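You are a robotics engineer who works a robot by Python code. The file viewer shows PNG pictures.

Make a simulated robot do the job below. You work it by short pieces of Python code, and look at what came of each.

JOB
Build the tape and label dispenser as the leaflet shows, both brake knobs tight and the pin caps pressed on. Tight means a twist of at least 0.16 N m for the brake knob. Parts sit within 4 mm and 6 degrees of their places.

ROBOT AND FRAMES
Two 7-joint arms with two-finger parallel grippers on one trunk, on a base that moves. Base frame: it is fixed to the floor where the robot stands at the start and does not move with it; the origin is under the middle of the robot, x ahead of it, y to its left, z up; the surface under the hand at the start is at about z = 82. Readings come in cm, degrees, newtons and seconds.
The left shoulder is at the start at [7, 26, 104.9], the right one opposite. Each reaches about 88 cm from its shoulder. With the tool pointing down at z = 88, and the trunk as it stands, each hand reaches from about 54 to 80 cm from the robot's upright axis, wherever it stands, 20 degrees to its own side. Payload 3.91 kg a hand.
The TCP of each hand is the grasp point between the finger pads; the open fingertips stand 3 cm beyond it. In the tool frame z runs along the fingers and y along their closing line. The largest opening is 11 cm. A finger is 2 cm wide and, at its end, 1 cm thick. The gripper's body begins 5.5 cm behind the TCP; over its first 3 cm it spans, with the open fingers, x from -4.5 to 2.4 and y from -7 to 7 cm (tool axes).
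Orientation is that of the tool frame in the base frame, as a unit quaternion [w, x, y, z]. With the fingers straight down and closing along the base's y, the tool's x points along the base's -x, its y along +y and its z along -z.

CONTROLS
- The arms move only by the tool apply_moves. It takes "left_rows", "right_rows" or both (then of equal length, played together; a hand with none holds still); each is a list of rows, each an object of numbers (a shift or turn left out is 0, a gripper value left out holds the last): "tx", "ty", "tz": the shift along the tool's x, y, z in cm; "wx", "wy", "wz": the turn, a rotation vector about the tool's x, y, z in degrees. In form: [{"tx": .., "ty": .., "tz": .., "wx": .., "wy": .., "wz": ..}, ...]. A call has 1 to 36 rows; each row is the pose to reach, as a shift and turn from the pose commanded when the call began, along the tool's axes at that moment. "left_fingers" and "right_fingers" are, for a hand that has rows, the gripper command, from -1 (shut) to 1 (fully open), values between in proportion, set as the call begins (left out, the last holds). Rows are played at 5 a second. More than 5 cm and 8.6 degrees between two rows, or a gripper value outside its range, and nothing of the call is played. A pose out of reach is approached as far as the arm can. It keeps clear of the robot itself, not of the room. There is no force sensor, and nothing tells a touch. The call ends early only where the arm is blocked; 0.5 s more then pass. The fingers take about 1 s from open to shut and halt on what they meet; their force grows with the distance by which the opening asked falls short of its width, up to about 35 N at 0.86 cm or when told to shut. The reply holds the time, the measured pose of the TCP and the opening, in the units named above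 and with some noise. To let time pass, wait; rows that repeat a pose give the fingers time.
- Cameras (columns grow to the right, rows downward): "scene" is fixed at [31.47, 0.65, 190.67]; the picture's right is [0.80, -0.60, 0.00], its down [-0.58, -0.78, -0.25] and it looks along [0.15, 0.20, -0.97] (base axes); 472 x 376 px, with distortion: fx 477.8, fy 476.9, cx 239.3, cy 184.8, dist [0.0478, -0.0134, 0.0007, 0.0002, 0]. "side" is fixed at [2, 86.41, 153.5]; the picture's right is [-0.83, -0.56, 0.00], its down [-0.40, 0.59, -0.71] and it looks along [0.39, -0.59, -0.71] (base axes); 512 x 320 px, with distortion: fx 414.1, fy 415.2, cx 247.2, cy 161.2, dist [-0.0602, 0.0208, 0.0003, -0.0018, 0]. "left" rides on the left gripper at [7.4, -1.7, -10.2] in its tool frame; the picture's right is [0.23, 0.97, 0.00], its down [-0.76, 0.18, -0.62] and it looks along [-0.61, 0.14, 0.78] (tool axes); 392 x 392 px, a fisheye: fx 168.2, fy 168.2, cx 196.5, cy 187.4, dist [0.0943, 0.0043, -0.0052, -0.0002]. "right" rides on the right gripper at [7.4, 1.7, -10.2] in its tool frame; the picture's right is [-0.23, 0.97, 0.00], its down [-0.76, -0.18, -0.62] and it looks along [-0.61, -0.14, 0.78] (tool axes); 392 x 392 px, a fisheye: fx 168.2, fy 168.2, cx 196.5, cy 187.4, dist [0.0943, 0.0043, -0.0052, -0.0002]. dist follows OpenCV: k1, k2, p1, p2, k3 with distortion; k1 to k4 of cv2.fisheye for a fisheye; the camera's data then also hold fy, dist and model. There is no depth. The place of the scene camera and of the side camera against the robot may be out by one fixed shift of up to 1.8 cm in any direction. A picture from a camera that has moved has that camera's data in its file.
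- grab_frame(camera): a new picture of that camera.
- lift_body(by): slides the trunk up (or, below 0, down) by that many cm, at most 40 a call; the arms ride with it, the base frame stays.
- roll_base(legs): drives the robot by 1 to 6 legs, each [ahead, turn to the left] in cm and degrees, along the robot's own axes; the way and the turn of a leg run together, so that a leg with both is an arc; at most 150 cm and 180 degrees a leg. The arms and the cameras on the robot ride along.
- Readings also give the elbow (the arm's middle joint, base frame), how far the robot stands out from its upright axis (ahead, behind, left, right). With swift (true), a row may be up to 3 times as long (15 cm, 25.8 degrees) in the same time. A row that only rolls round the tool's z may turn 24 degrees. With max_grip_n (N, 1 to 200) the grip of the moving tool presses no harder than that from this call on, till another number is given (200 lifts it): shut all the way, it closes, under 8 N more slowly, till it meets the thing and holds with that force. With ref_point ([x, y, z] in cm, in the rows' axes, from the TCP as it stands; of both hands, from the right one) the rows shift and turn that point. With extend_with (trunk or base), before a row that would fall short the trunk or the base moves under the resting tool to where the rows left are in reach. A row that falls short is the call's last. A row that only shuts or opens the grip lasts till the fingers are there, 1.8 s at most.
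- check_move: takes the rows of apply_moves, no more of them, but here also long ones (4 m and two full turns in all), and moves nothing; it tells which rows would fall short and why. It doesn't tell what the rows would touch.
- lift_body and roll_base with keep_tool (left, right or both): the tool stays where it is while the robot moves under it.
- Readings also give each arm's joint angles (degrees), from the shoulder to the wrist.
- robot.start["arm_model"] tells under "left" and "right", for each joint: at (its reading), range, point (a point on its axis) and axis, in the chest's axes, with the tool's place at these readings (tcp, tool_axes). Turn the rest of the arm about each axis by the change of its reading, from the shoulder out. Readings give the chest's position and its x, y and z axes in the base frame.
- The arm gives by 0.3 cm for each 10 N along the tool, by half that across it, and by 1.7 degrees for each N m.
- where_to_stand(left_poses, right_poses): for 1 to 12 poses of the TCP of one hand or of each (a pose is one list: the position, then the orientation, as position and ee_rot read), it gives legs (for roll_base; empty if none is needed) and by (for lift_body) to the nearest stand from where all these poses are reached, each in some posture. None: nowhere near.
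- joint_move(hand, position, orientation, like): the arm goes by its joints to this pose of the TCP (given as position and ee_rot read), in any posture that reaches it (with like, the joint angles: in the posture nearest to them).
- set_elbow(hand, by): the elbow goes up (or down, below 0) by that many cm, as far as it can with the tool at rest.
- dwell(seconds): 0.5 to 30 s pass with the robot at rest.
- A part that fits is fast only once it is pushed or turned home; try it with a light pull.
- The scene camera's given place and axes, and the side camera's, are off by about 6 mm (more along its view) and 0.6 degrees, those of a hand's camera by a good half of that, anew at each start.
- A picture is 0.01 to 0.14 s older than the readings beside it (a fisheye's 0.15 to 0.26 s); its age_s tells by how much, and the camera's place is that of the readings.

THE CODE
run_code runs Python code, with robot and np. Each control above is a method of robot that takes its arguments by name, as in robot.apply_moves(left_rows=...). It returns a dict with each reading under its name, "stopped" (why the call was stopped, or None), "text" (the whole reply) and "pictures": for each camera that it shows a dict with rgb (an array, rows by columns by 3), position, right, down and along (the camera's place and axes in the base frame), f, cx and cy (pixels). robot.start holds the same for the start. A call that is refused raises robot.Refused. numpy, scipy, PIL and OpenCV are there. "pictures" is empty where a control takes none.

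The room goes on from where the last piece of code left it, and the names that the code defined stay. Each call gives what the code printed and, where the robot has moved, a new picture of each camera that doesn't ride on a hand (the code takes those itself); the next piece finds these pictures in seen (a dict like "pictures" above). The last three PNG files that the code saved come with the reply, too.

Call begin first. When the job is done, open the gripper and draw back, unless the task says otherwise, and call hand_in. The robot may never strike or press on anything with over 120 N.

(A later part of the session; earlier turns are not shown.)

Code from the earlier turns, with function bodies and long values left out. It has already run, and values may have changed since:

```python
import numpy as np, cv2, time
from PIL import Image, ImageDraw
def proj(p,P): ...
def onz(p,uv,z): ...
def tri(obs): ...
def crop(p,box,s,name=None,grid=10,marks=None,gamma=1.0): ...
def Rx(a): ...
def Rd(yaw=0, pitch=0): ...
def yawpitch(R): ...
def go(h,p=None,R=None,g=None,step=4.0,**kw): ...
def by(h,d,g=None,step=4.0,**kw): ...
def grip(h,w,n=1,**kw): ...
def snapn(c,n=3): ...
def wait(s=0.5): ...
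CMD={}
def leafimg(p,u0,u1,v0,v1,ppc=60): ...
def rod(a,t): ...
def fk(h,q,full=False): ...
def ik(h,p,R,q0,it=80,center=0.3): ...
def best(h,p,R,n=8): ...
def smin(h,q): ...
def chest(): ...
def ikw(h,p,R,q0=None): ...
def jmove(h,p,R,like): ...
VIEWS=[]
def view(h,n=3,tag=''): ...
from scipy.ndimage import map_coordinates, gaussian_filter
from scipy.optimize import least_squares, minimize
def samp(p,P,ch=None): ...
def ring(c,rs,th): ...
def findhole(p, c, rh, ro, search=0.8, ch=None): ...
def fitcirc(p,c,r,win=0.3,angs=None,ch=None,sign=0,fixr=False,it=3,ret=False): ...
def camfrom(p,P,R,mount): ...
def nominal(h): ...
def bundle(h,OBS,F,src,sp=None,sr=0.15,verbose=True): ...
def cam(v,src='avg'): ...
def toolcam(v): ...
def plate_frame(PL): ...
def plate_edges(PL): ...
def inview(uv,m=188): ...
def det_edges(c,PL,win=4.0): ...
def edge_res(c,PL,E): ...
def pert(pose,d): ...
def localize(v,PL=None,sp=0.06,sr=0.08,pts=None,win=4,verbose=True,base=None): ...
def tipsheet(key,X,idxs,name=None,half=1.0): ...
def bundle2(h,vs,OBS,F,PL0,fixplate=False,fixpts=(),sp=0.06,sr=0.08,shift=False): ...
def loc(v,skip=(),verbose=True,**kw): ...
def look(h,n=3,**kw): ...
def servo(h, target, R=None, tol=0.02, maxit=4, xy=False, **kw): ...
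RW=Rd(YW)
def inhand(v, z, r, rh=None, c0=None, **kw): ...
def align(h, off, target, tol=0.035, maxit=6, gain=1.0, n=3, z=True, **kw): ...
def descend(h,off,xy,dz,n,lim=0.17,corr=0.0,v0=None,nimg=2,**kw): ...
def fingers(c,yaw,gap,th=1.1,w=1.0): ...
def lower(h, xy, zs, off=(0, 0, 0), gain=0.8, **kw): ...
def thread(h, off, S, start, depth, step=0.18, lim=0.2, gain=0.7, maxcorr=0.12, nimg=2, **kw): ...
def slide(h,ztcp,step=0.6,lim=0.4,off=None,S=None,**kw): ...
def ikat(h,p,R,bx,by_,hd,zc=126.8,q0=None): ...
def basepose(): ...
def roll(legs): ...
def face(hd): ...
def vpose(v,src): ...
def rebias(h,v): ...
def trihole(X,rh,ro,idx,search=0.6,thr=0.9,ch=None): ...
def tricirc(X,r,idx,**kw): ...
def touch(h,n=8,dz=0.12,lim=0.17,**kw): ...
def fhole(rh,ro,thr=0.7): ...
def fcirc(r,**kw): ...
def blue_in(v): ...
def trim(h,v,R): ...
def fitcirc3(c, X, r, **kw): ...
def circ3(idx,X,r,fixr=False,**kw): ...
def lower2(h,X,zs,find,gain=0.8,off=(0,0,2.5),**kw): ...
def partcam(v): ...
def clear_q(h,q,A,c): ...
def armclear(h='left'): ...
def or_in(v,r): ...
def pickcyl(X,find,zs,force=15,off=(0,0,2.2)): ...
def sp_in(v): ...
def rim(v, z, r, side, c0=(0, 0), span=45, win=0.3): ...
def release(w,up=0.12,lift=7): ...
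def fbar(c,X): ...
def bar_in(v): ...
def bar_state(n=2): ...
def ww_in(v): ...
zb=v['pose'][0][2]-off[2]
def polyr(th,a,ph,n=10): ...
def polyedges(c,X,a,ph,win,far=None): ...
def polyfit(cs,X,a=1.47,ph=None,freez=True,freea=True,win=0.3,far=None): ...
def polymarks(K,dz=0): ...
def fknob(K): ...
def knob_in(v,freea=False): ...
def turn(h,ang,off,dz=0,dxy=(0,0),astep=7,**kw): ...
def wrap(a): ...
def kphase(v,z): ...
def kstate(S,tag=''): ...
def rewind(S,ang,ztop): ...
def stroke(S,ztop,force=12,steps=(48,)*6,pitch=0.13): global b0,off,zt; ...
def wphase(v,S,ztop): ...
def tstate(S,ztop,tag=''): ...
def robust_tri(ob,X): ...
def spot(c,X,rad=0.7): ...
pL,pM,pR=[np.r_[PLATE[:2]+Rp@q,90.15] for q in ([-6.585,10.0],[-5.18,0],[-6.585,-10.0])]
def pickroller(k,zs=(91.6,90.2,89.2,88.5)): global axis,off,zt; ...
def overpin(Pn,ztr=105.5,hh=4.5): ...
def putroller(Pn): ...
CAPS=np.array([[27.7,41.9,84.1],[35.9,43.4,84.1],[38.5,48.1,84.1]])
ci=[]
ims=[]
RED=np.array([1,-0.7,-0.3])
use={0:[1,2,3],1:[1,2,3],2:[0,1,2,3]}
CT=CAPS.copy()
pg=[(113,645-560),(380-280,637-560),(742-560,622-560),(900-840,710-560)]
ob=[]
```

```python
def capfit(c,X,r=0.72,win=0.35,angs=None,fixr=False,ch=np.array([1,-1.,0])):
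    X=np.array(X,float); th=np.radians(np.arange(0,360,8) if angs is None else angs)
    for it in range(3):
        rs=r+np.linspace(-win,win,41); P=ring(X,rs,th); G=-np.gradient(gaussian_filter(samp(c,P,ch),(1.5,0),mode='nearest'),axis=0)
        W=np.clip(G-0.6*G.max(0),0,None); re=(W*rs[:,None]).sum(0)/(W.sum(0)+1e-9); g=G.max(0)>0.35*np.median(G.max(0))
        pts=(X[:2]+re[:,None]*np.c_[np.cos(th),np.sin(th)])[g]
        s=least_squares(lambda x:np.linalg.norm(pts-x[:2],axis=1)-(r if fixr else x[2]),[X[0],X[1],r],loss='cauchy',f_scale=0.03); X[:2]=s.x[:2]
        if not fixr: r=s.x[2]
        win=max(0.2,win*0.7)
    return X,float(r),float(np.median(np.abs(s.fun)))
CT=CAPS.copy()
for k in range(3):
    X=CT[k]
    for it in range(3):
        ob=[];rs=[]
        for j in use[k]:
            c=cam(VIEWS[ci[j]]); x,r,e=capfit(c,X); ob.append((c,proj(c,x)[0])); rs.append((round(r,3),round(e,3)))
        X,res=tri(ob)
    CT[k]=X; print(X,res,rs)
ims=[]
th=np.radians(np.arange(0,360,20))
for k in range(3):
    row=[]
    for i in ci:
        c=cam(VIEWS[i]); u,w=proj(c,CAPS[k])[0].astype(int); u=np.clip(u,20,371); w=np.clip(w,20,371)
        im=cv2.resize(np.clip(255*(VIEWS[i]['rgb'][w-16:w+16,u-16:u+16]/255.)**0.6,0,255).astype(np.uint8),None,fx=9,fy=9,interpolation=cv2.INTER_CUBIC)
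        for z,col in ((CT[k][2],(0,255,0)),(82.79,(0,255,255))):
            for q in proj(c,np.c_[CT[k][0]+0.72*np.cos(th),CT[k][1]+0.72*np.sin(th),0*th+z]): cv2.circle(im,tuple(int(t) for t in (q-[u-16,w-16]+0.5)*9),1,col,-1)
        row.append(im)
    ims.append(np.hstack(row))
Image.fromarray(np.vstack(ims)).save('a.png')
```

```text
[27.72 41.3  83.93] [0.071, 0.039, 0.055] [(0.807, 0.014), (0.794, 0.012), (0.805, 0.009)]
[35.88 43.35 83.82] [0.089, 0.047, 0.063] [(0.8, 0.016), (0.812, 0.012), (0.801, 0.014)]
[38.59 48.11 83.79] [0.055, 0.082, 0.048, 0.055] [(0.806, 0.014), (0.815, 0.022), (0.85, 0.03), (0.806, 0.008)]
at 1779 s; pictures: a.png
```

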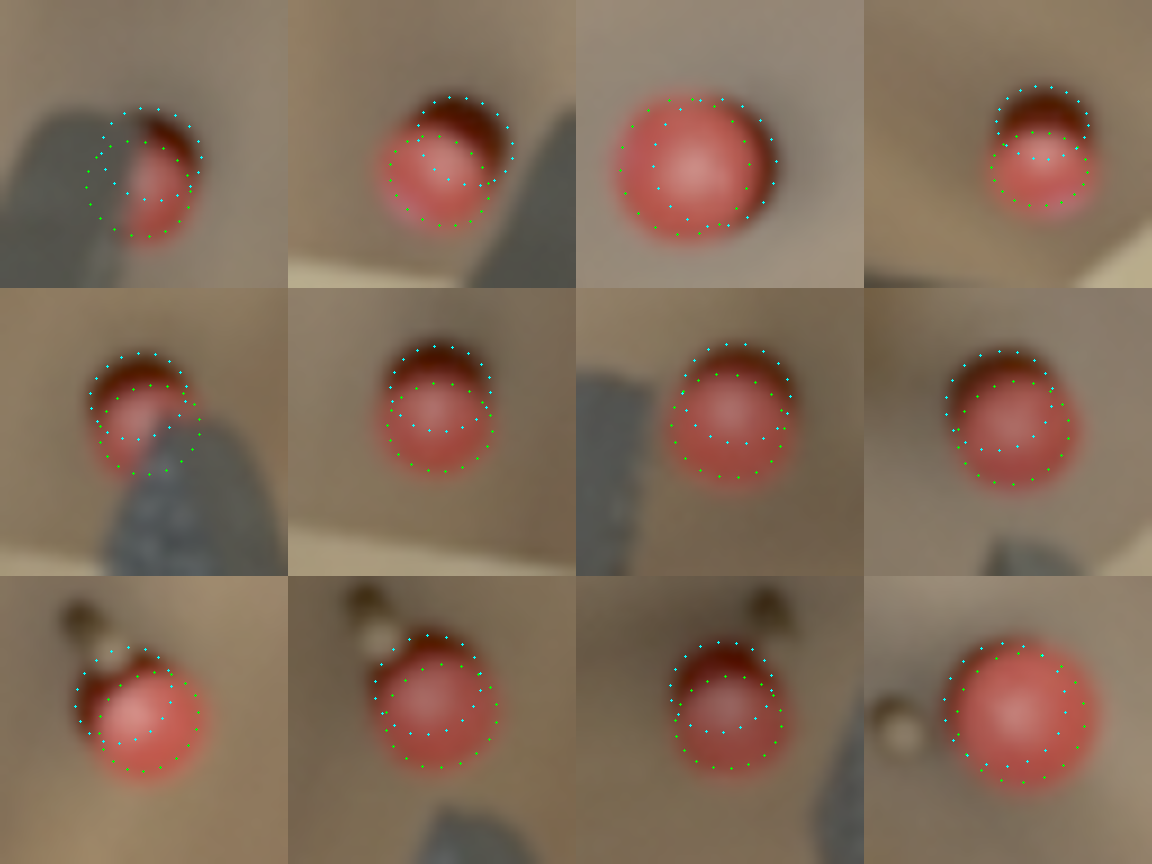

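```python
def fcap(c,X):
    x,r,e=capfit(c,X,r=0.8,win=0.3); return x,(e<0.05 and abs(r-0.8)<0.12)
def capin(v,name='a.png',mark=True):
    tc=toolcam(v); x,r,e=capfit(tc,[0,0,zb-1.15],r=0.8,win=0.3)
    xb=rim(v,zb,rcap,1,c0=(x[0],0.02),span=40,win=0.3); xf=rim(v,zb-1.15,rcap,-1,c0=(x[0],0.02),span=40,win=0.3)
    print('top fit',x,'r %.3f e %.3f'%(r,e),'bottom rim x',xb,'far top rim x',xf,'gap',v['gap'])
    th=np.radians(np.arange(0,360,20)); ringp=np.c_[xb+rcap*np.cos(th),0.02+rcap*np.sin(th),0*th+zb]; ring2=ringp-[0,0,1.15]
    if name: crop(v,(172,130,222,175),16,name,gamma=0.6,marks=proj(tc,np.vstack([ringp,ring2])) if mark else None)
    return x,xb,xf
def pickcap(k,R):
    global zb,axis,rcap
    X=np.r_[CT[k][:2],83.94]
    go('left',[X[0],X[1],91],R,step=1.5); grip('left',2.8,max_grip_n=200,quiet=True)
    v,X=lower2('left',X,[88.4,87.3,86.6,86.17],fcap,off=(0,0,2.6))
    grip('left',0,max_grip_n=20); v=look('left'); P,R=v['pose']; zb=P[2]-82.79; axis=R.T@np.array([0,0,-1.]); rcap=(v['gap']+0.09)/2
    print('zb',zb,'axis',axis); capin(v,'b.png')
    by('left',[0,0,2],step=0.5,quiet=True); by('left',[0,0,5],step=1.5,quiet=True); v=look('left'); capin(v)
    return v
v=pickcap(1,RW)
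```

```text
left t=1781 pos [35.47 43.48 90.8 ] err [-0.41  0.13 -0.2 ] ypr [-80.02  -0.42  -0.21] gap 5.99 J [91, 27, -116, 89, -65, 1, 49] stop None
  z 90.70 obj [35.85 43.46 83.94] True exy [ 0.48 -0.02] ypr [-79.97  -0.42  -0.14] gap 2.83 n 0 5
  z 88.38 obj [35.85 43.43 83.94] True exy [-0.02  0.07] ypr [-79.98  -0.45  -0.12] gap 2.83 n 0 8
  z 87.47 obj [35.94 43.46 83.94] True exy [ 0.03 -0.01] ypr [-79.92  -0.42  -0.15] gap 2.83 n 0 8
  z 86.48 obj [35.9  43.46 83.94] True exy [-0.01  0.  ] ypr [-79.96  -0.45  -0.14] gap 2.83 n 0 8
  z 86.24 obj [35.97 43.36 83.94] True exy [ 0.03 -0.12] ypr [-79.95  -0.38  -0.15] gap 2.83 n 0 7
left t=1792 pos [36.02 43.51 86.27] err [-0.24  0.13 -0.18] ypr [-80.02  -0.42  -0.21] gap 1.48 J [87, 24, -118, 83, -61, 0, 47] stop None
pts 0 loc n [0, 8, 0, 0] med|r| 0.05 d [ 0.05  0.01 -0.05  0.03 -0.03  0.02] tcp [36.03 43.43 86.23] true-cmd [-0.23  0.05 -0.22]
zb 3.4430480971971065 axis [-0.01  0.    1.  ]
top fit [ 0.05 -0.06  2.29] r 0.920 e 0.088 bottom rim x -0.087 far top rim x -0.078 gap 1.48
pts 0 loc n [0, 8, 4, 0] med|r| 0.10 d [ 0.11 -0.04 -0.03  0.   -0.05  0.06] tcp [35.91 43.3  93.23] true-cmd [-0.35 -0.08 -0.22]
top fit [ 0.15 -0.03  2.29] r 0.863 e 0.048 bottom rim x -0.133 far top rim x -0.083 gap 1.48
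at 1795 s; pictures: scene, side, b.png, a.png
```

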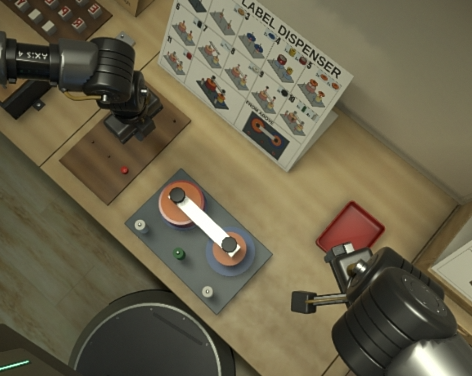

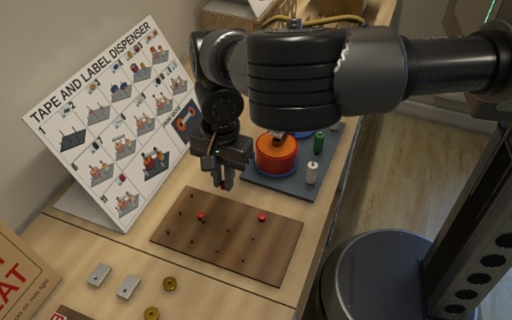

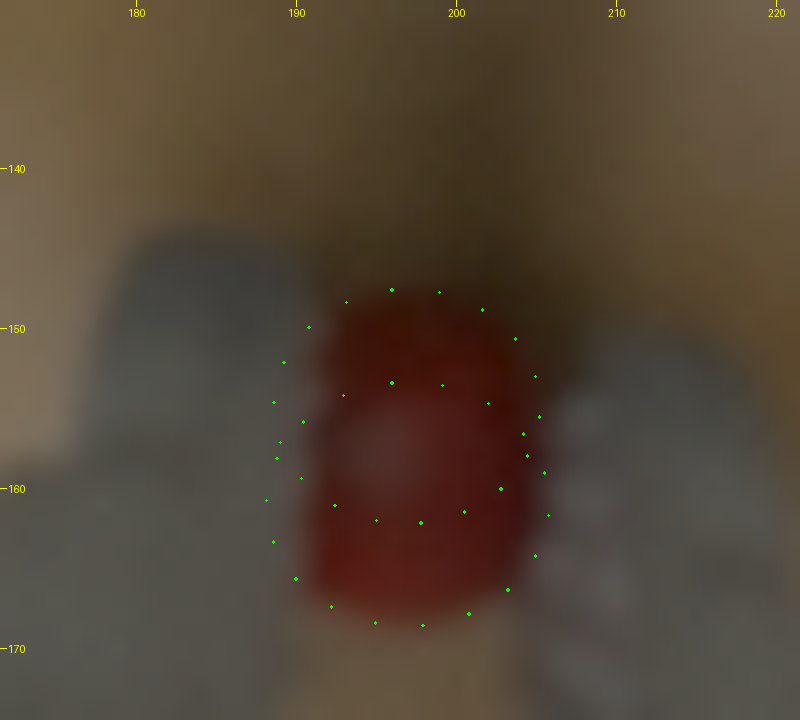

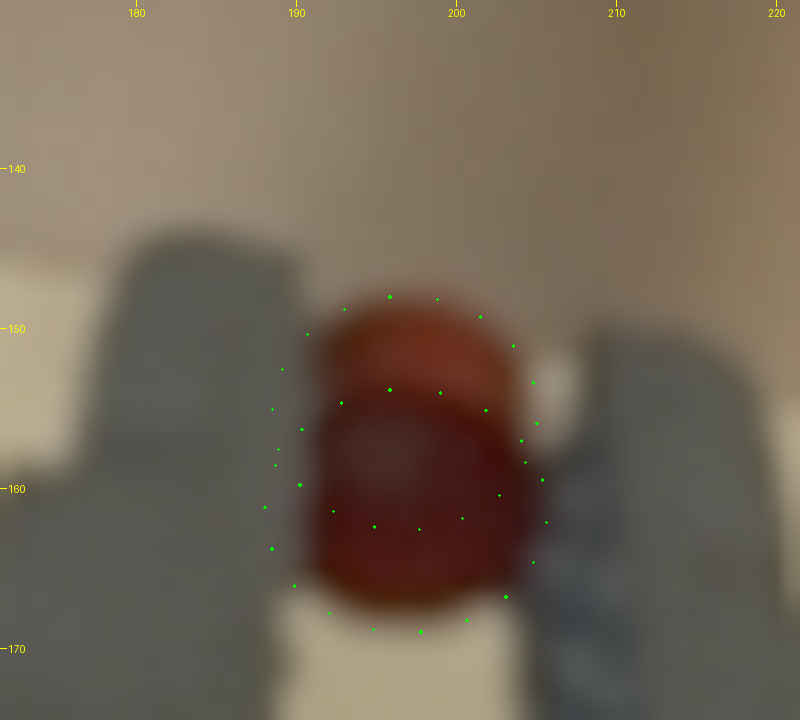

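```python
off=np.array([-0.10,0.02,zb]); rcap=0.75
by('left',[0,0,10.5],step=2.5,quiet=True)
face(12)
def overpin2(Pn,ztr=104,hh=3.0):
    go('left',[Pn[0],Pn[1],ztr],RW,step=2.2)
    go('left',[Pn[0],Pn[1],Pn[2]+off[2]+hh+0.5],RW,step=1.2); wait(0.5)
    v=look('left',4); c=cam(v); uv,sc=spot(c,Pn,0.4); print('pin seen',onz(c,uv[None],Pn[2])[0]-Pn,sc)
    x,r,e=fitcirc(c,np.r_[Pn[:2],89.35],1.1,win=0.2,angs=np.arange(0,181,6)+10); print('roller',x-np.r_[Pn[:2],89.35],r,e)
    P,R=v['pose']; print('axis world',R@axis, 'J',v['J']); capin(v,None)
    crop(v,(165,115,230,180),12,'a.png',gamma=0.7,marks=proj(c,Pn))
    return v
v=overpin2(pR)
```

```text
base [-5.63  0.11] 12.11 [-5.69, 0.1, 12.2] took 1.8
left t=1799 pos [ 43.53  34.9  103.66] err [-0.3   0.32 -0.29] ypr [-90.97  -0.4   -0.25] gap 1.48 J [107, 28, -115, 95, -72, 13, 53] stop None
left t=1803 pos [ 27.4    7.9  103.58] err [-0.31  0.56 -0.42] ypr [-80.1   -0.25  -0.06] gap 1.48 J [106, -3, -103, 124, -70, 6, 125] stop None
left t=1804 pos [27.29  7.86 96.74] err [-0.42  0.52 -0.35] ypr [-80.18  -0.34  -0.13] gap 1.48 J [98, -6, -110, 121, -68, -4, 122] stop None
pts 0 loc n [0, 50, 0, 19] med|r| 0.03 d [-0.01 -0.    0.   -0.    0.01  0.06] tcp [27.25  7.82 96.7 ] true-cmd [-0.46  0.48 -0.39]
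pin seen [ 0.02 -0.03  0.  ] 14.690435673214466
roller [-0.04  0.03  0.  ] 1.1074875792842243 0.007814480737387886
axis world [ 0. -0. -1.] J [  97.6   -5.5 -110.3  120.6  -68.3   -3.6  121.7]
top fit [-0.02  0.05  2.29] r 0.752 e 0.033 bottom rim x -0.1 far top rim x -0.129 gap 1.48
at 1805 s; pictures: scene, side, a.png
```

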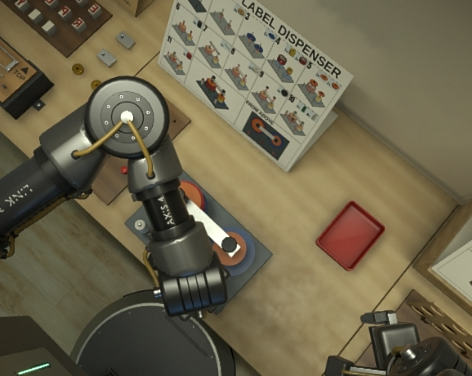

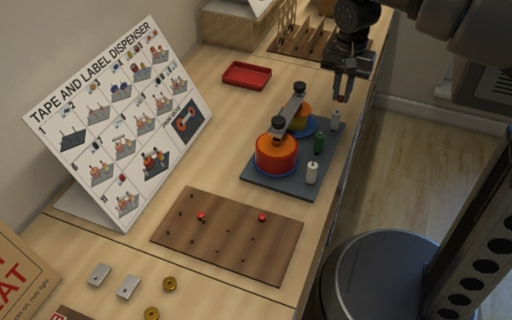

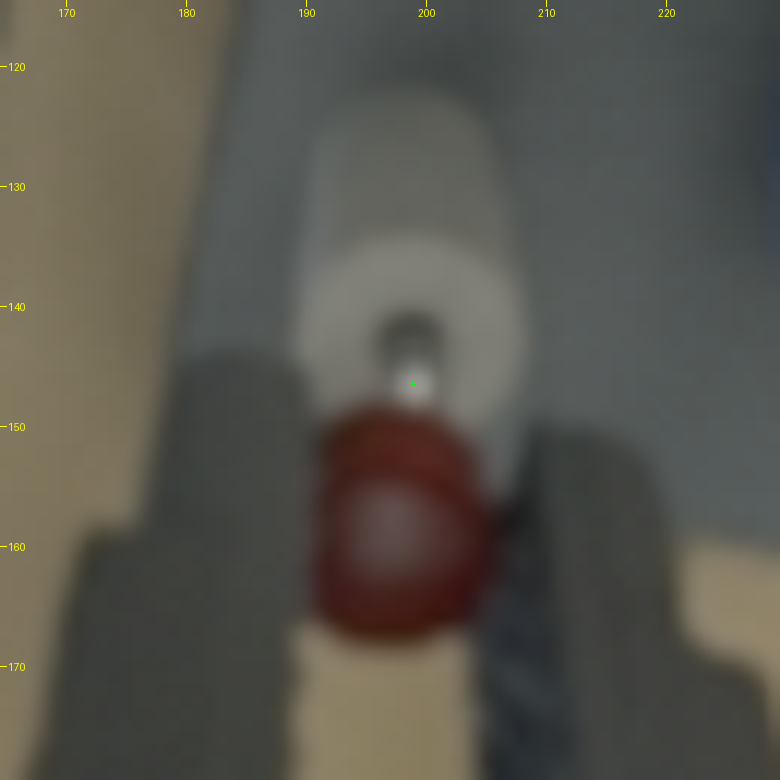

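```python
v,ok=thread('left',off,pR,0.8,0.8,step=0.12,lim=0.2); print(ok)
capin(v,None); crop(v,(165,115,230,180),12,'a.png',gamma=0.7)
```

```text
h 0.72 lag 0.00 exy [-0.02 -0.02] ypr [-80.14  -0.38  -0.07] gap 1.48 n 0 82
  h 0.69 lag 0.09 exy [0.06 0.01] ypr [-80.12  -0.32  -0.15] gap 1.48 n 0 84
  h 0.46 lag -0.07 exy [-0.02  0.08] ypr [-80.14  -0.29  -0.13] gap 1.48 n 0 82
  h 0.32 lag -0.04 exy [0.03 0.05] ypr [-80.14  -0.31  -0.16] gap 1.48 n 0 81
  h 0.20 lag -0.03 exy [-0.04 -0.02] ypr [-80.12  -0.33  -0.15] gap 1.48 n 0 84
  h 0.08 lag -0.02 exy [-0.06  0.  ] ypr [-80.14  -0.35  -0.18] gap 1.48 n 0 80
  h -0.06 lag -0.03 exy [-0.01  0.09] ypr [-80.14  -0.3   -0.14] gap 1.48 n 0 79
  h -0.06 lag 0.09 exy [-0.02 -0.01] ypr [-80.1   -0.33  -0.16] gap 1.48 n 0 80
  h -0.29 lag -0.02 exy [-0.02 -0.01] ypr [-80.15  -0.32  -0.16] gap 1.48 n 0 78
  h -0.39 lag -0.00 exy [ 0.   -0.01] ypr [-80.12  -0.27  -0.12] gap 1.48 n 0 71
  h -0.46 lag 0.05 exy [ 0.02 -0.04] ypr [-80.09  -0.09   0.02] gap 1.48 n 0 79
  h -0.63 lag -0.01 exy [ 0.01 -0.04] ypr [-80.17  -0.07  -0.07] gap 1.48 n 0 67
  h -0.73 lag 0.02 exy [ 0.01 -0.03] ypr [-80.13  -0.18  -0.1 ] gap 1.48 n 0 78
  h -0.87 lag -0.05 exy [-0.   -0.02] ypr [-80.12  -0.34  -0.11] gap 1.48 n 0 80
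True
top fit [-0.03  0.06  2.29] r 0.755 e 0.030 bottom rim x -0.093 far top rim x -0.132 gap 1.48
at 1822 s; pictures: scene, side, a.png
```

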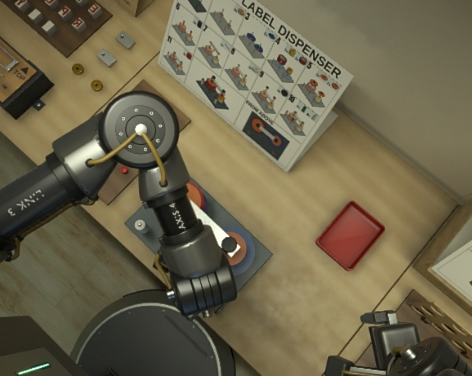

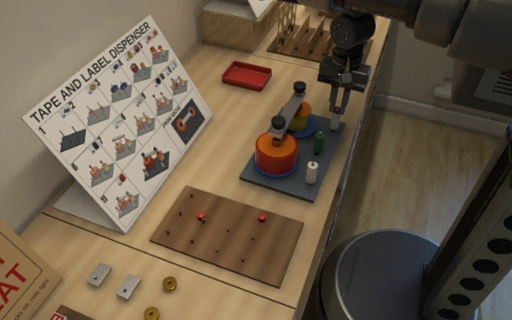

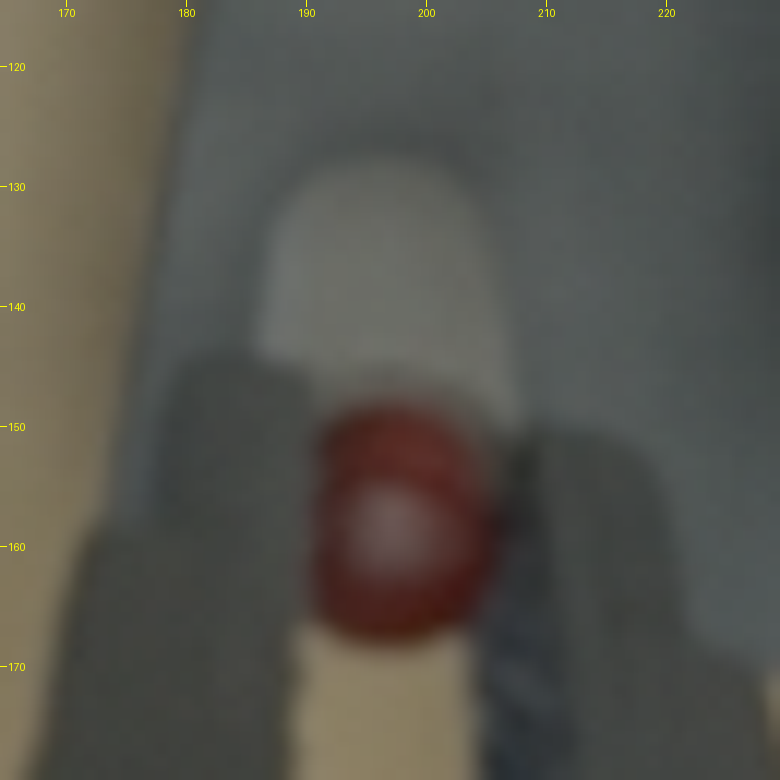

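```python
def press(Pn,n,dz,lim,b):
    for k in range(n):
        by('left',[0,0,-dz],quiet=True); v=look('left',2,verbose=False); P,R=v['pose']; Q=P+R@off; lag=P[2]-CMD['left'][0][2]-b
        xb=rim(v,zb,rcap,1,c0=(off[0],0.02),span=40,win=0.3); xf=rim(v,zb-1.15,rcap,-1,c0=(off[0],0.02),span=40,win=0.3)
        print('  h %.2f lag %.2f'%(Q[2]-Pn[2],lag),'exy',Pn[:2]-Q[:2],'ypr',yawpitch(R),'rims',xb,xf,'gap',v['gap'])
        if lag>lim: break
    return v
bb=v['pose'][0][2]-CMD['left'][0][2]+0.05
v=press(pR,8,0.1,0.42,bb); crop(v,(165,115,230,180),12,'a.png',gamma=0.7)
```

```text
h -0.87 lag 0.05 exy [-0.02 -0.01] ypr [-80.13  -0.34  -0.08] rims -0.091 -0.135 gap 1.48
  h -0.85 lag 0.17 exy [-0.01 -0.03] ypr [-80.15  -0.25  -0.03] rims -0.098 -0.136 gap 1.48
  h -0.85 lag 0.27 exy [-0.01 -0.02] ypr [-80.13  -0.24   0.04] rims -0.093 -0.133 gap 1.48
  h -0.86 lag 0.36 exy [-0.01 -0.01] ypr [-80.18  -0.11   0.06] rims -0.093 -0.138 gap 1.48
  h -0.87 lag 0.45 exy [-0.   -0.01] ypr [-80.17  -0.08   0.04] rims -0.099 -0.142 gap 1.48
at 1827 s; pictures: scene, side, a.png
```

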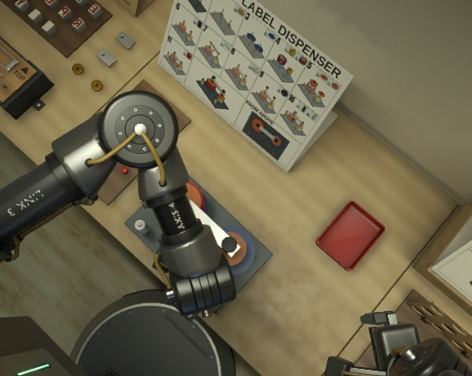

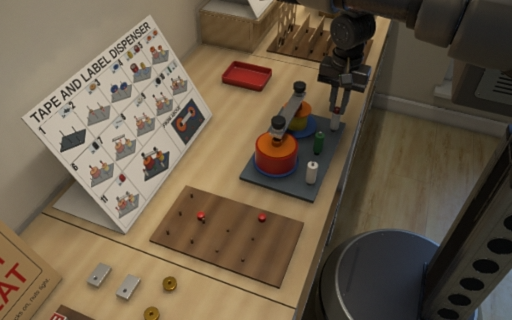

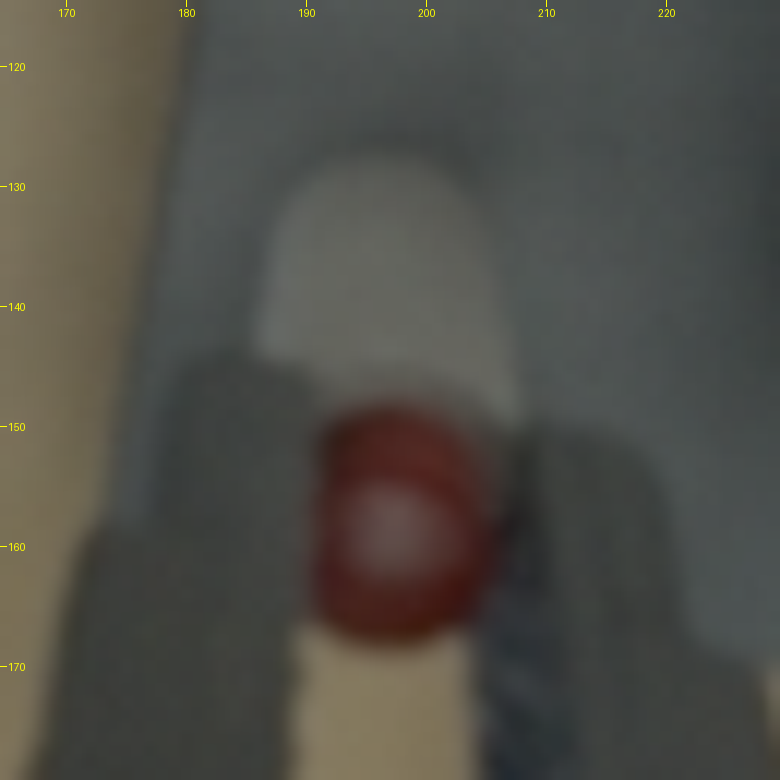

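```python
def pull(Pn,dzs,b):
    for dz in dzs:
        by('left',[0,0,dz],quiet=True); v=look('left',2,verbose=False); P,R=v['pose']; Q=P+R@off; lag=P[2]-CMD['left'][0][2]-b
        xb=rim(v,zb,rcap,1,c0=(off[0],0.02),span=40,win=0.3); xf=rim(v,zb-1.15,rcap,-1,c0=(off[0],0.02),span=40,win=0.3)
        print('  h %.2f lag %.2f'%(Q[2]-Pn[2],lag),'exy',Pn[:2]-Q[:2],'rims',xb,xf,'gap',v['gap'])
    return v
v=pull(pR,[0.25,0.2,0.08,0.07,0.07],bb); crop(v,(165,115,230,180),12,'a.png',gamma=0.7)
```

```text
h -0.86 lag 0.21 exy [ 0.   -0.02] rims -0.101 -0.142 gap 1.48
  h -0.77 lag 0.10 exy [-0.01  0.02] rims -0.109 -0.142 gap 1.48
  h -0.76 lag 0.03 exy [-0.02  0.02] rims -0.109 -0.145 gap 1.48
  h -0.76 lag -0.04 exy [-0.03  0.03] rims -0.108 -0.143 gap 1.48
  h -0.76 lag -0.10 exy [-0.02  0.01] rims -0.109 -0.142 gap 1.48
at 1831 s; pictures: scene, side, a.png
```

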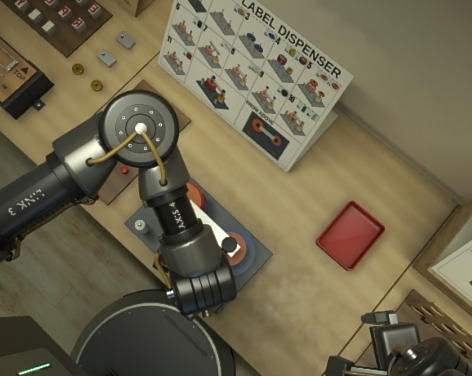

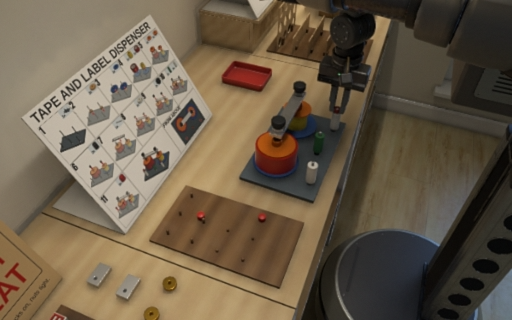

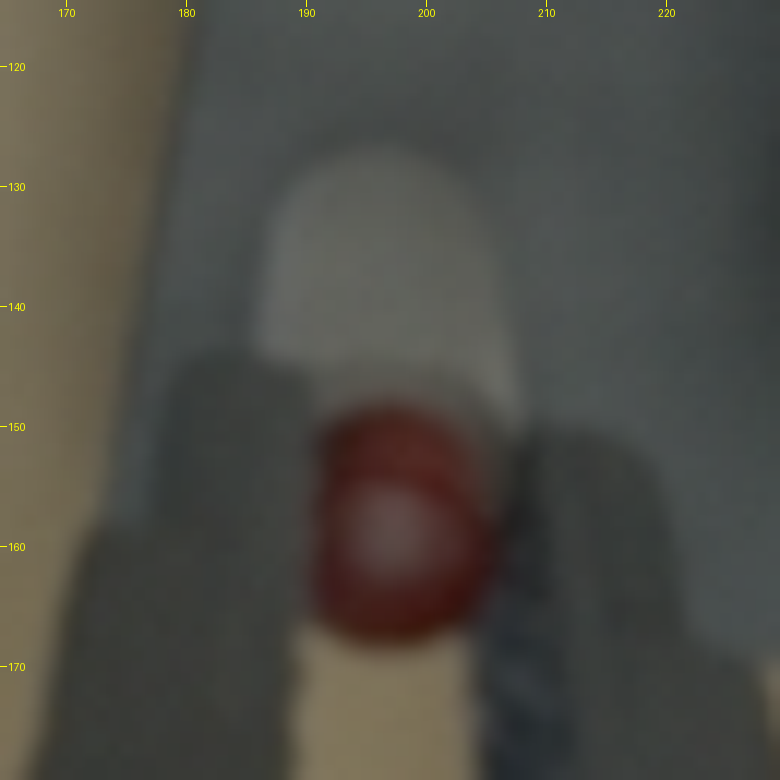

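```python
v=pull(pR,[0.07,0.07,0.07],bb); crop(v,(165,115,230,180),12,'a.png',gamma=0.7)
```

```text
h -0.75 lag -0.17 exy [-0.03  0.01] rims -0.105 -0.143 gap 1.48
  h -0.76 lag -0.25 exy [-0.03  0.01] rims -0.106 -0.143 gap 1.48
  h -0.47 lag -0.03 exy [ 0.01 -0.04] rims -0.105 -0.143 gap 1.48
at 1834 s; pictures: scene, side, a.png
```

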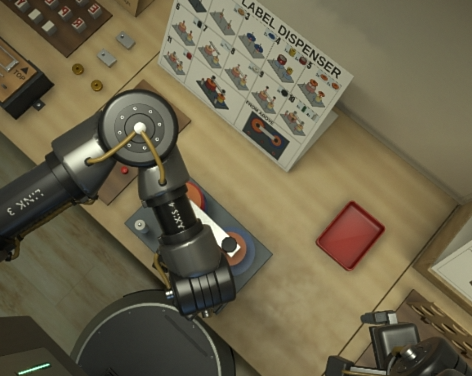

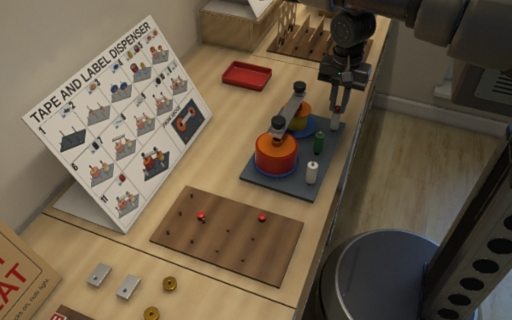

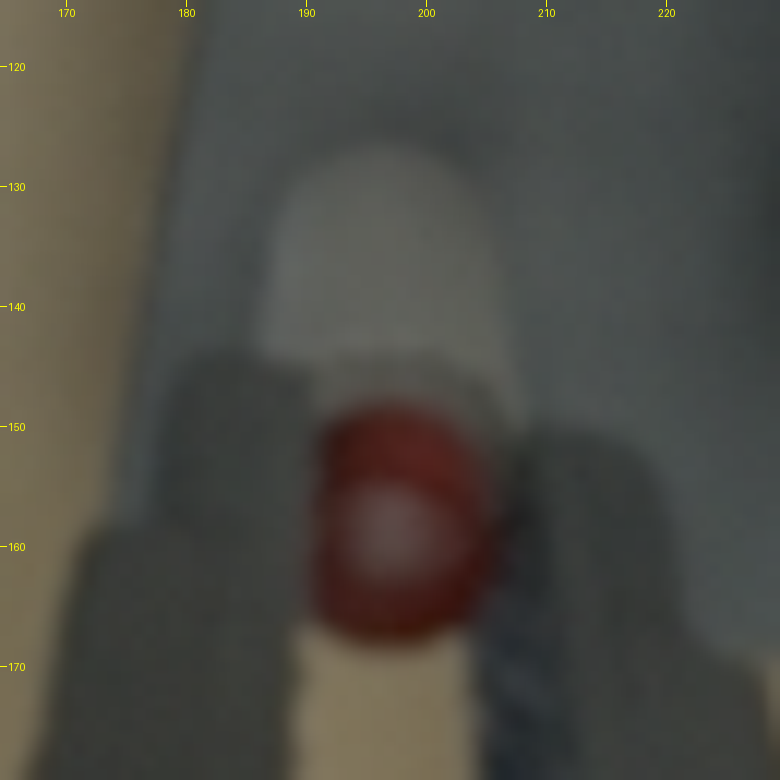

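```python
v=pull(pR,[0.07,0.07,0.07,0.07,0.07,0.07,0.07,0.07],bb)
print('down'); v=pull(pR,[-0.1]*5,bb)
print('up'); v=pull(pR,[0.07]*7,bb)
```

```text
h -0.41 lag -0.04 exy [ 0.01 -0.02] rims -0.11 -0.143 gap 1.48
  h -0.39 lag -0.09 exy [ 0.01 -0.03] rims -0.108 -0.143 gap 1.48
  h -0.37 lag -0.14 exy [ 0.   -0.03] rims -0.107 -0.142 gap 1.48
  h -0.30 lag -0.14 exy [ 0.02 -0.03] rims -0.104 -0.142 gap 1.48
  h -0.13 lag -0.04 exy [ 0.01 -0.03] rims -0.104 -0.142 gap 1.48
  h -0.00 lag 0.02 exy [ 0.06 -0.07] rims -0.104 -0.141 gap 1.48
  h 0.06 lag 0.01 exy [ 0.07 -0.21] rims -0.114 -0.14 gap 1.48
  h 0.04 lag -0.08 exy [ 0.1 -0.1] rims -0.107 -0.141 gap 1.48
down
  h 0.02 lag -0.00 exy [ 0.14 -0.1 ] rims -0.11 -0.142 gap 1.48
  h 0.04 lag 0.12 exy [ 0.15 -0.12] rims -0.111 -0.14 gap 1.48
  h -0.01 lag 0.18 exy [ 0.16 -0.11] rims -0.108 -0.141 gap 1.48
  h -0.01 lag 0.27 exy [ 0.16 -0.09] rims -0.11 -0.14 gap 1.48
  h -0.02 lag 0.36 exy [ 0.17 -0.06] rims -0.105 -0.142 gap 1.48
up
  h -0.02 lag 0.30 exy [ 0.16 -0.04] rims -0.108 -0.141 gap 1.48
  h -0.01 lag 0.23 exy [ 0.18 -0.04] rims -0.111 -0.144 gap 1.48
  h -0.01 lag 0.16 exy [ 0.17 -0.06] rims -0.106 -0.145 gap 1.48
  h 0.00 lag 0.11 exy [ 0.14 -0.08] rims -0.112 -0.143 gap 1.48
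  h 0.01 lag 0.04 exy [ 0.13 -0.09] rims -0.111 -0.144 gap 1.48
  h 0.02 lag -0.02 exy [ 0.12 -0.07] rims -0.109 -0.143 gap 1.48
  h 0.14 lag 0.03 exy [ 0.17 -0.14] rims -0.114 -0.146 gap 1.48
at 1852 s; pictures: scene, side
```

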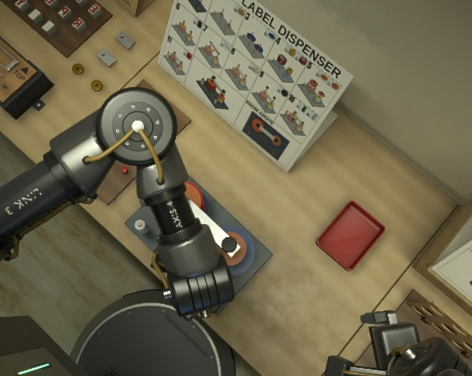

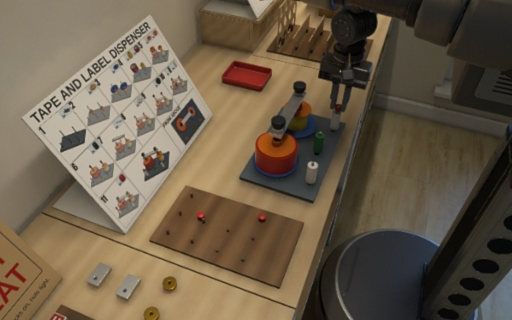

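```python
by('left',[0,0,0.6],quiet=True); off=np.array([-0.115,0.02,zb])
v,ok=thread('left',off,pR,0.7,0.7,step=0.12,lim=0.2); print(ok)
if ok:
    v=press(pR,9,0.1,0.52,bb)
crop(v,(165,115,230,180),12,'a.png',gamma=0.7)
```

```text
h 0.77 lag 0.00 exy [ 0.08 -0.09] ypr [-80.13  -0.4   -0.18] gap 1.48 n 0 86
  h 0.65 lag -0.01 exy [-0.   -0.02] ypr [-80.14  -0.39  -0.16] gap 1.48 n 0 84
  h 0.49 lag -0.04 exy [ 0.06 -0.05] ypr [-80.13  -0.41  -0.13] gap 1.48 n 0 83
  h 0.39 lag -0.02 exy [ 0.03 -0.05] ypr [-80.12  -0.36  -0.19] gap 1.48 n 0 80
  h 0.28 lag 0.00 exy [-0.06  0.02] ypr [-80.12  -0.32  -0.21] gap 1.48 n 0 81
  h 0.14 lag -0.14 exy [ 0.01 -0.02] ypr [-80.11  -0.33  -0.16] gap 1.48 n 0 82
  h 0.01 lag -0.15 exy [-0.01  0.01] ypr [-80.11  -0.38  -0.2 ] gap 1.48 n 0 75
  h -0.08 lag -0.12 exy [0.07 0.03] ypr [-80.13  -0.31  -0.01] gap 1.48 n 0 75
  h -0.26 lag -0.18 exy [-0.02  0.07] ypr [-80.12  -0.35  -0.17] gap 1.48 n 0 78
  h -0.28 lag -0.08 exy [-0.09  0.03] ypr [-80.11  -0.35  -0.25] gap 1.48 n 0 81
  h -0.40 lag -0.08 exy [-0.03 -0.02] ypr [-80.15  -0.31  -0.2 ] gap 1.48 n 0 76
  h -0.52 lag -0.08 exy [-0.04 -0.01] ypr [-80.13  -0.36  -0.19] gap 1.48 n 0 79
  h -0.62 lag -0.06 exy [0.03 0.01] ypr [-80.14  -0.29  -0.11] gap 1.48 n 0 74
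  h -0.75 lag -0.10 exy [0.01 0.03] ypr [-80.11  -0.33  -0.17] gap 1.48 n 0 79
True
  h -0.74 lag 0.05 exy [0.   0.04] ypr [-80.11  -0.32  -0.17] rims -0.11 -0.144 gap 1.48
  h -0.88 lag 0.02 exy [-0.    0.04] ypr [-80.15  -0.37  -0.12] rims -0.106 -0.141 gap 1.48
  h -0.88 lag 0.12 exy [0.01 0.03] ypr [-80.14  -0.3   -0.02] rims -0.117 -0.143 gap 1.48
  h -0.86 lag 0.23 exy [0.01 0.01] ypr [-80.15  -0.25  -0.02] rims -0.106 -0.142 gap 1.48
  h -0.86 lag 0.33 exy [-0.    0.03] ypr [-80.17  -0.14  -0.08] rims -0.106 -0.142 gap 1.48
  h -0.87 lag 0.42 exy [0.   0.03] ypr [-80.16  -0.21   0.05] rims -0.104 -0.145 gap 1.48
  h -0.88 lag 0.51 exy [-0.    0.04] ypr [-80.15  -0.24   0.08] rims -0.119 -0.147 gap 1.48
  h -0.96 lag 0.53 exy [0.   0.04] ypr [-80.12  -0.26   0.21] rims -0.144 -0.187 gap 1.49
at 1873 s; pictures: scene, side, a.png
```

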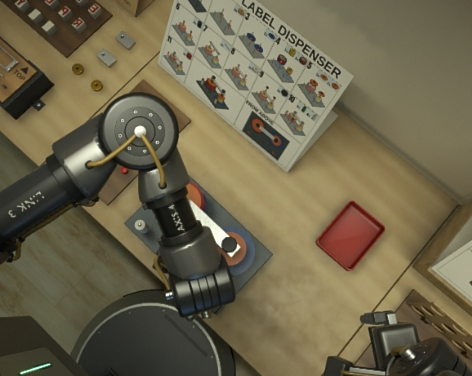

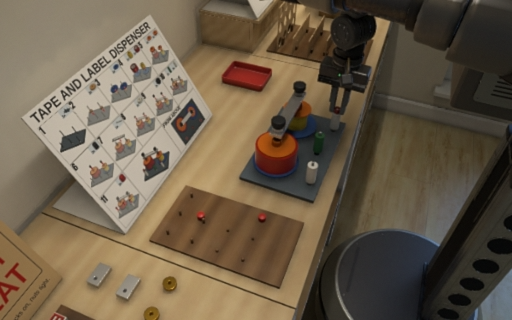

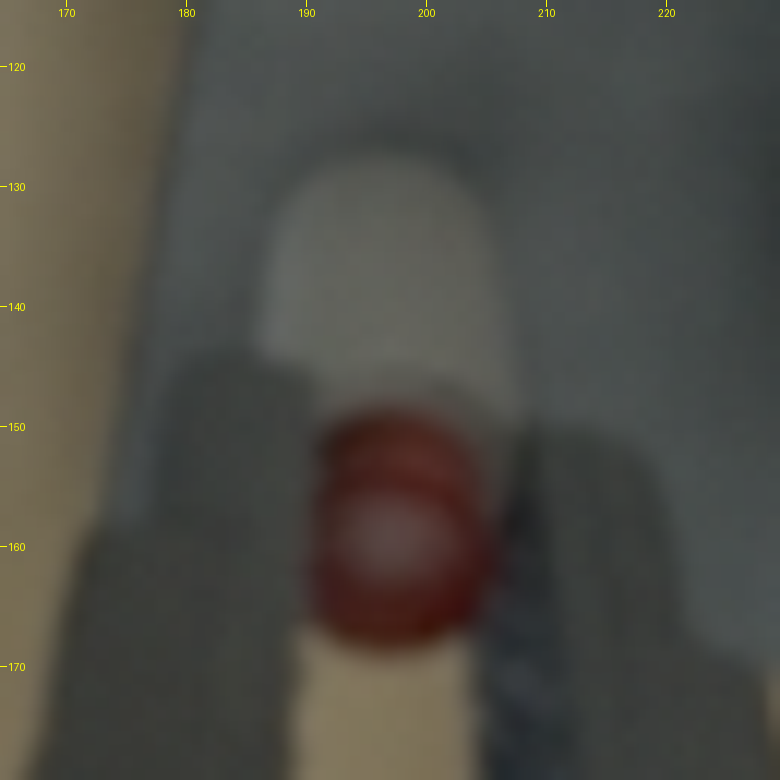

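```python
def captop(v,Pn):
    # height of the cap's top, from its far edge, given that it is centred on the pin
    c=cam(v); P,R=v['pose']; yaw=np.degrees(np.arctan2(*(Pn[:2]-np.array(c['position'])[:2])[::-1])); th=np.radians(yaw+np.arange(-35,36,5))
    zs=np.linspace(89.9,91.3,71); G=[]
    for z in zs:
        o=[samp(c,np.c_[Pn[0]+r*np.cos(th),Pn[1]+r*np.sin(th),0*th+z],e).mean() for r in (0.70,0.80) for e in np.eye(3)]
        G.append(np.linalg.norm(np.array(o[:3])-o[3:]))
    G=np.array(G); W=np.clip(G-0.7*G.max(),0,None); return round(float((W*zs).sum()/W.sum()),3)
def lightpull(Pn,force=2,up=0.45):
    grip('left',2.2,max_grip_n=200,quiet=True); wait(0.5); v=look('left',3,verbose=False); print('open: tcp',v['pose'][0],'cap top',captop(v,Pn))
    grip('left',0,max_grip_n=force,quiet=True); wait(1); v=look('left',3,verbose=False); print('grip: tcp',v['pose'][0],'cap top',captop(v,Pn),'gap',v['gap'])
    crop(v,(165,115,230,180),12,'a.png',gamma=0.7)
    for k in range(2):
        by('left',[0,0,up/2],quiet=True); v=look('left',3,verbose=False); print('pull: tcp',v['pose'][0],'cap top',captop(v,Pn),'gap',v['gap'])
    crop(v,(165,115,230,180),12,'b.png',gamma=0.7)
    return v
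by('left',[0,0,0.45],quiet=True); v=lightpull(pR)
```

```text
open: tcp [27.63  7.45 92.48] cap top 90.678
grip: tcp [27.69  7.45 92.46] cap top 90.665 gap 1.57
pull: tcp [27.69  7.43 92.6 ] cap top 90.66 gap 1.55
pull: tcp [27.69  7.42 92.78] cap top 90.673 gap 1.58
at 1881 s; pictures: scene, side, a.png, b.png
```

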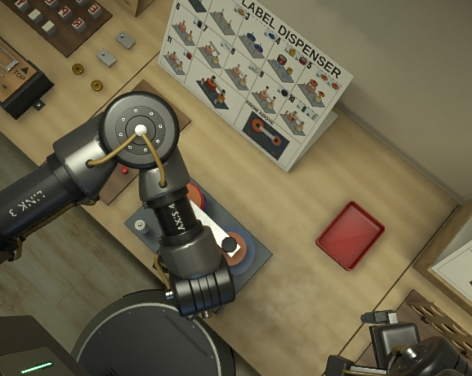

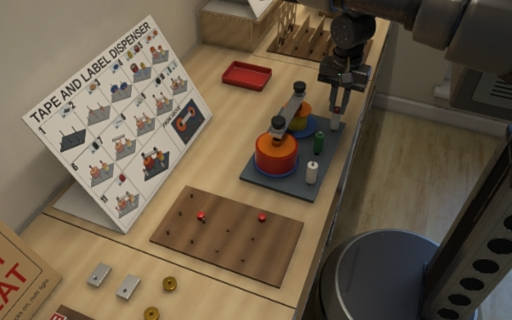

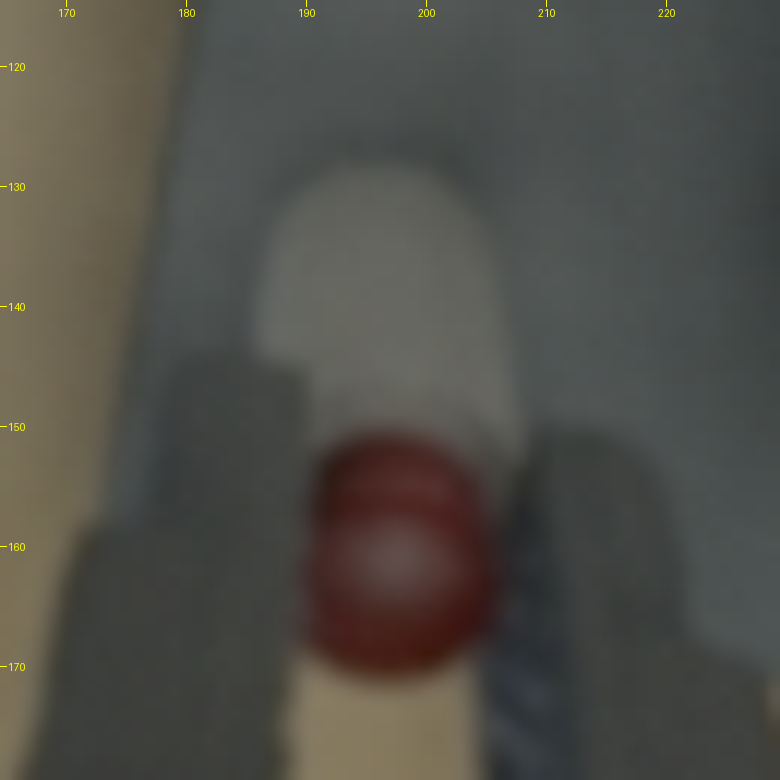

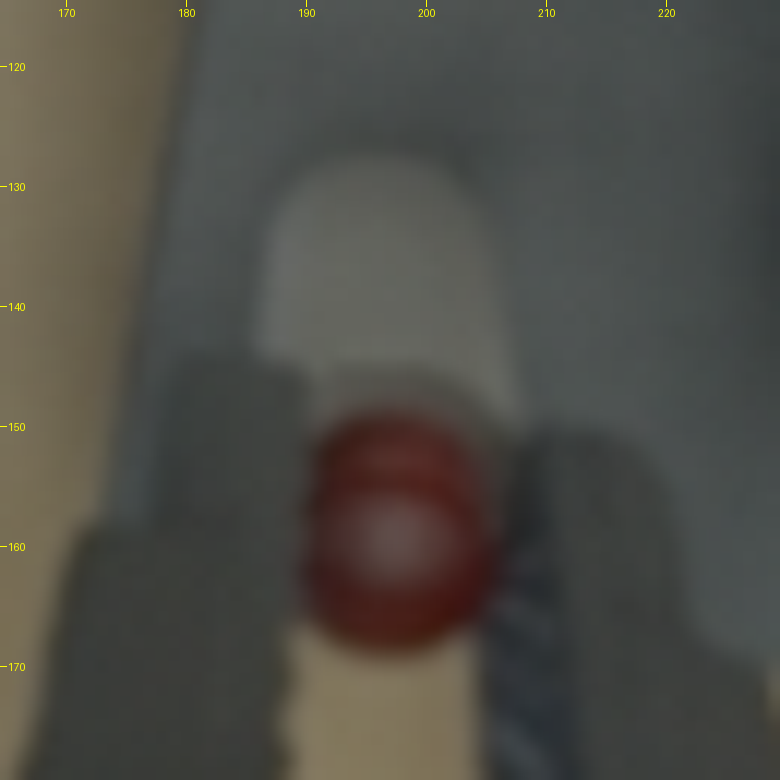

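```python
def tippress(Pn,lim=0.8):
    grip('left',2.4,max_grip_n=200,quiet=True); wait(0.3)
    v=look('left',2,verbose=False); by('left',[0,0,94.5-v['pose'][0][2]],step=0.7,quiet=True)
    grip('left',0,max_grip_n=20,quiet=True); wait(0.6)
    for k in range(3):
        v=look('left',2,verbose=False); P,R=v['pose']; e=np.r_[Pn[:2]-(P+R@[0,0,3])[:2],94.15-P[2]]
        if np.abs(e).max()<0.08: break
        by('left',e*0.8,quiet=True)
    bs=[]
    for k in range(14):
        P,R=v['pose']; b=P[2]-CMD['left'][0][2]
        if P[2]>93.7: bs.append(b)
        lag=b-np.median(bs); print('  tips z %.2f lag %.2f'%(P[2]-3,lag),'exy',Pn[:2]-(P+R@[0,0,3])[:2],'gap',v['gap'])
        if lag>lim or P[2]<93.0: break
        by('left',[0,0,-0.15],quiet=True); v=look('left',2,verbose=False)
    by('left',[0,0,2.0],step=0.6,quiet=True); grip('left',2.8,max_grip_n=200,quiet=True); wait(0.4)
    v=look('left',3,verbose=False); print('cap top',captop(v,Pn),'tcp',v['pose'][0]); crop(v,(165,115,230,180),12,'a.png',gamma=0.7)
    return v
v=tippress(pR)
```

```text
Traceback (most recent call last):
  File "code155", line 19, in <module>
    v=tippress(pR)
  File "code155", line 2, in tippress
    grip('left',2.4,max_grip_n=200,quiet=True); wait(0.3)
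                                                ~~~~^^^^^
Refused: 0.3 is not a number from 0.5 to 30
at 1882 s; pictures: scene, side
```

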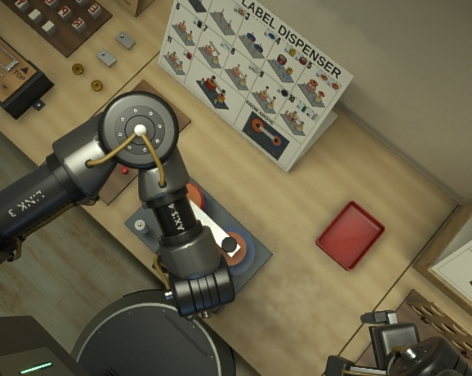

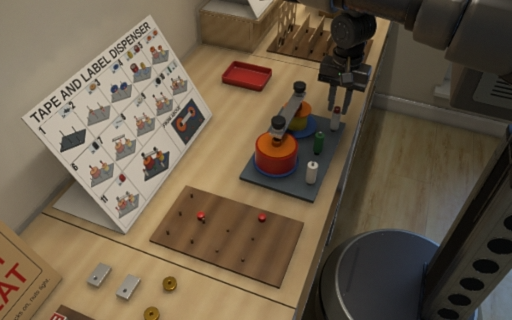

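```python
def tippress(Pn,lim=0.8):
    grip('left',2.4,max_grip_n=200,quiet=True)
    v=look('left',2,verbose=False); by('left',[0,0,94.6-v['pose'][0][2]],step=0.7,quiet=True)
    v=look('left',2,verbose=False); assert v['pose'][0][2]>94.1
    grip('left',0,max_grip_n=20,quiet=True); wait(0.6)
    for k in range(3):
        v=look('left',2,verbose=False); P,R=v['pose']; e=np.r_[Pn[:2]-(P+R@[0,0,3])[:2],94.15-P[2]]
        if np.abs(e).max()<0.08 or k==2: break
        by('left',e*0.8,quiet=True)
    bs=[]
    for k in range(14):
        P,R=v['pose']; b=P[2]-CMD['left'][0][2]
        if P[2]>93.7: bs.append(b)
        lag=b-np.median(bs); print('  tips z %.2f lag %.2f'%(P[2]-3,lag),'exy',Pn[:2]-(P+R@[0,0,3])[:2],'gap',v['gap'])
        if lag>lim or P[2]<93.0: break
        by('left',[0,0,-0.15],quiet=True); v=look('left',2,verbose=False)
    by('left',[0,0,2.0],step=0.6,quiet=True); grip('left',2.8,max_grip_n=200,quiet=True)
    v=look('left',3,verbose=False); print('cap top',captop(v,Pn),'tcp',v['pose'][0]); crop(v,(165,115,230,180),12,'a.png',gamma=0.7)
    return v
v=tippress(pR)
```

```text
tips z 91.18 lag 0.00 exy [ 0.04 -0.02] gap 0.0
  tips z 91.05 lag 0.01 exy [ 0.03 -0.01] gap 0.0
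  tips z 90.87 lag -0.00 exy [ 0.11 -0.05] gap 0.0
  tips z 90.86 lag 0.12 exy [ 0.1  -0.04] gap 0.0
  tips z 90.85 lag 0.25 exy [ 0.1  -0.04] gap 0.0
  tips z 90.86 lag 0.36 exy [ 0.09 -0.06] gap 0.0
  tips z 90.85 lag 0.44 exy [ 0.1  -0.04] gap 0.0
  tips z 90.85 lag 0.53 exy [ 0.09 -0.05] gap 0.0
  tips z 90.86 lag 0.61 exy [ 0.1  -0.06] gap 0.0
  tips z 90.85 lag 0.67 exy [ 0.1  -0.05] gap 0.0
  tips z 90.84 lag 0.72 exy [ 0.1  -0.04] gap 0.0
  tips z 90.84 lag 0.81 exy [ 0.09 -0.03] gap 0.0
cap top 90.691 tcp [27.75  7.45 94.67]
at 1900 s; pictures: scene, side, a.png
```

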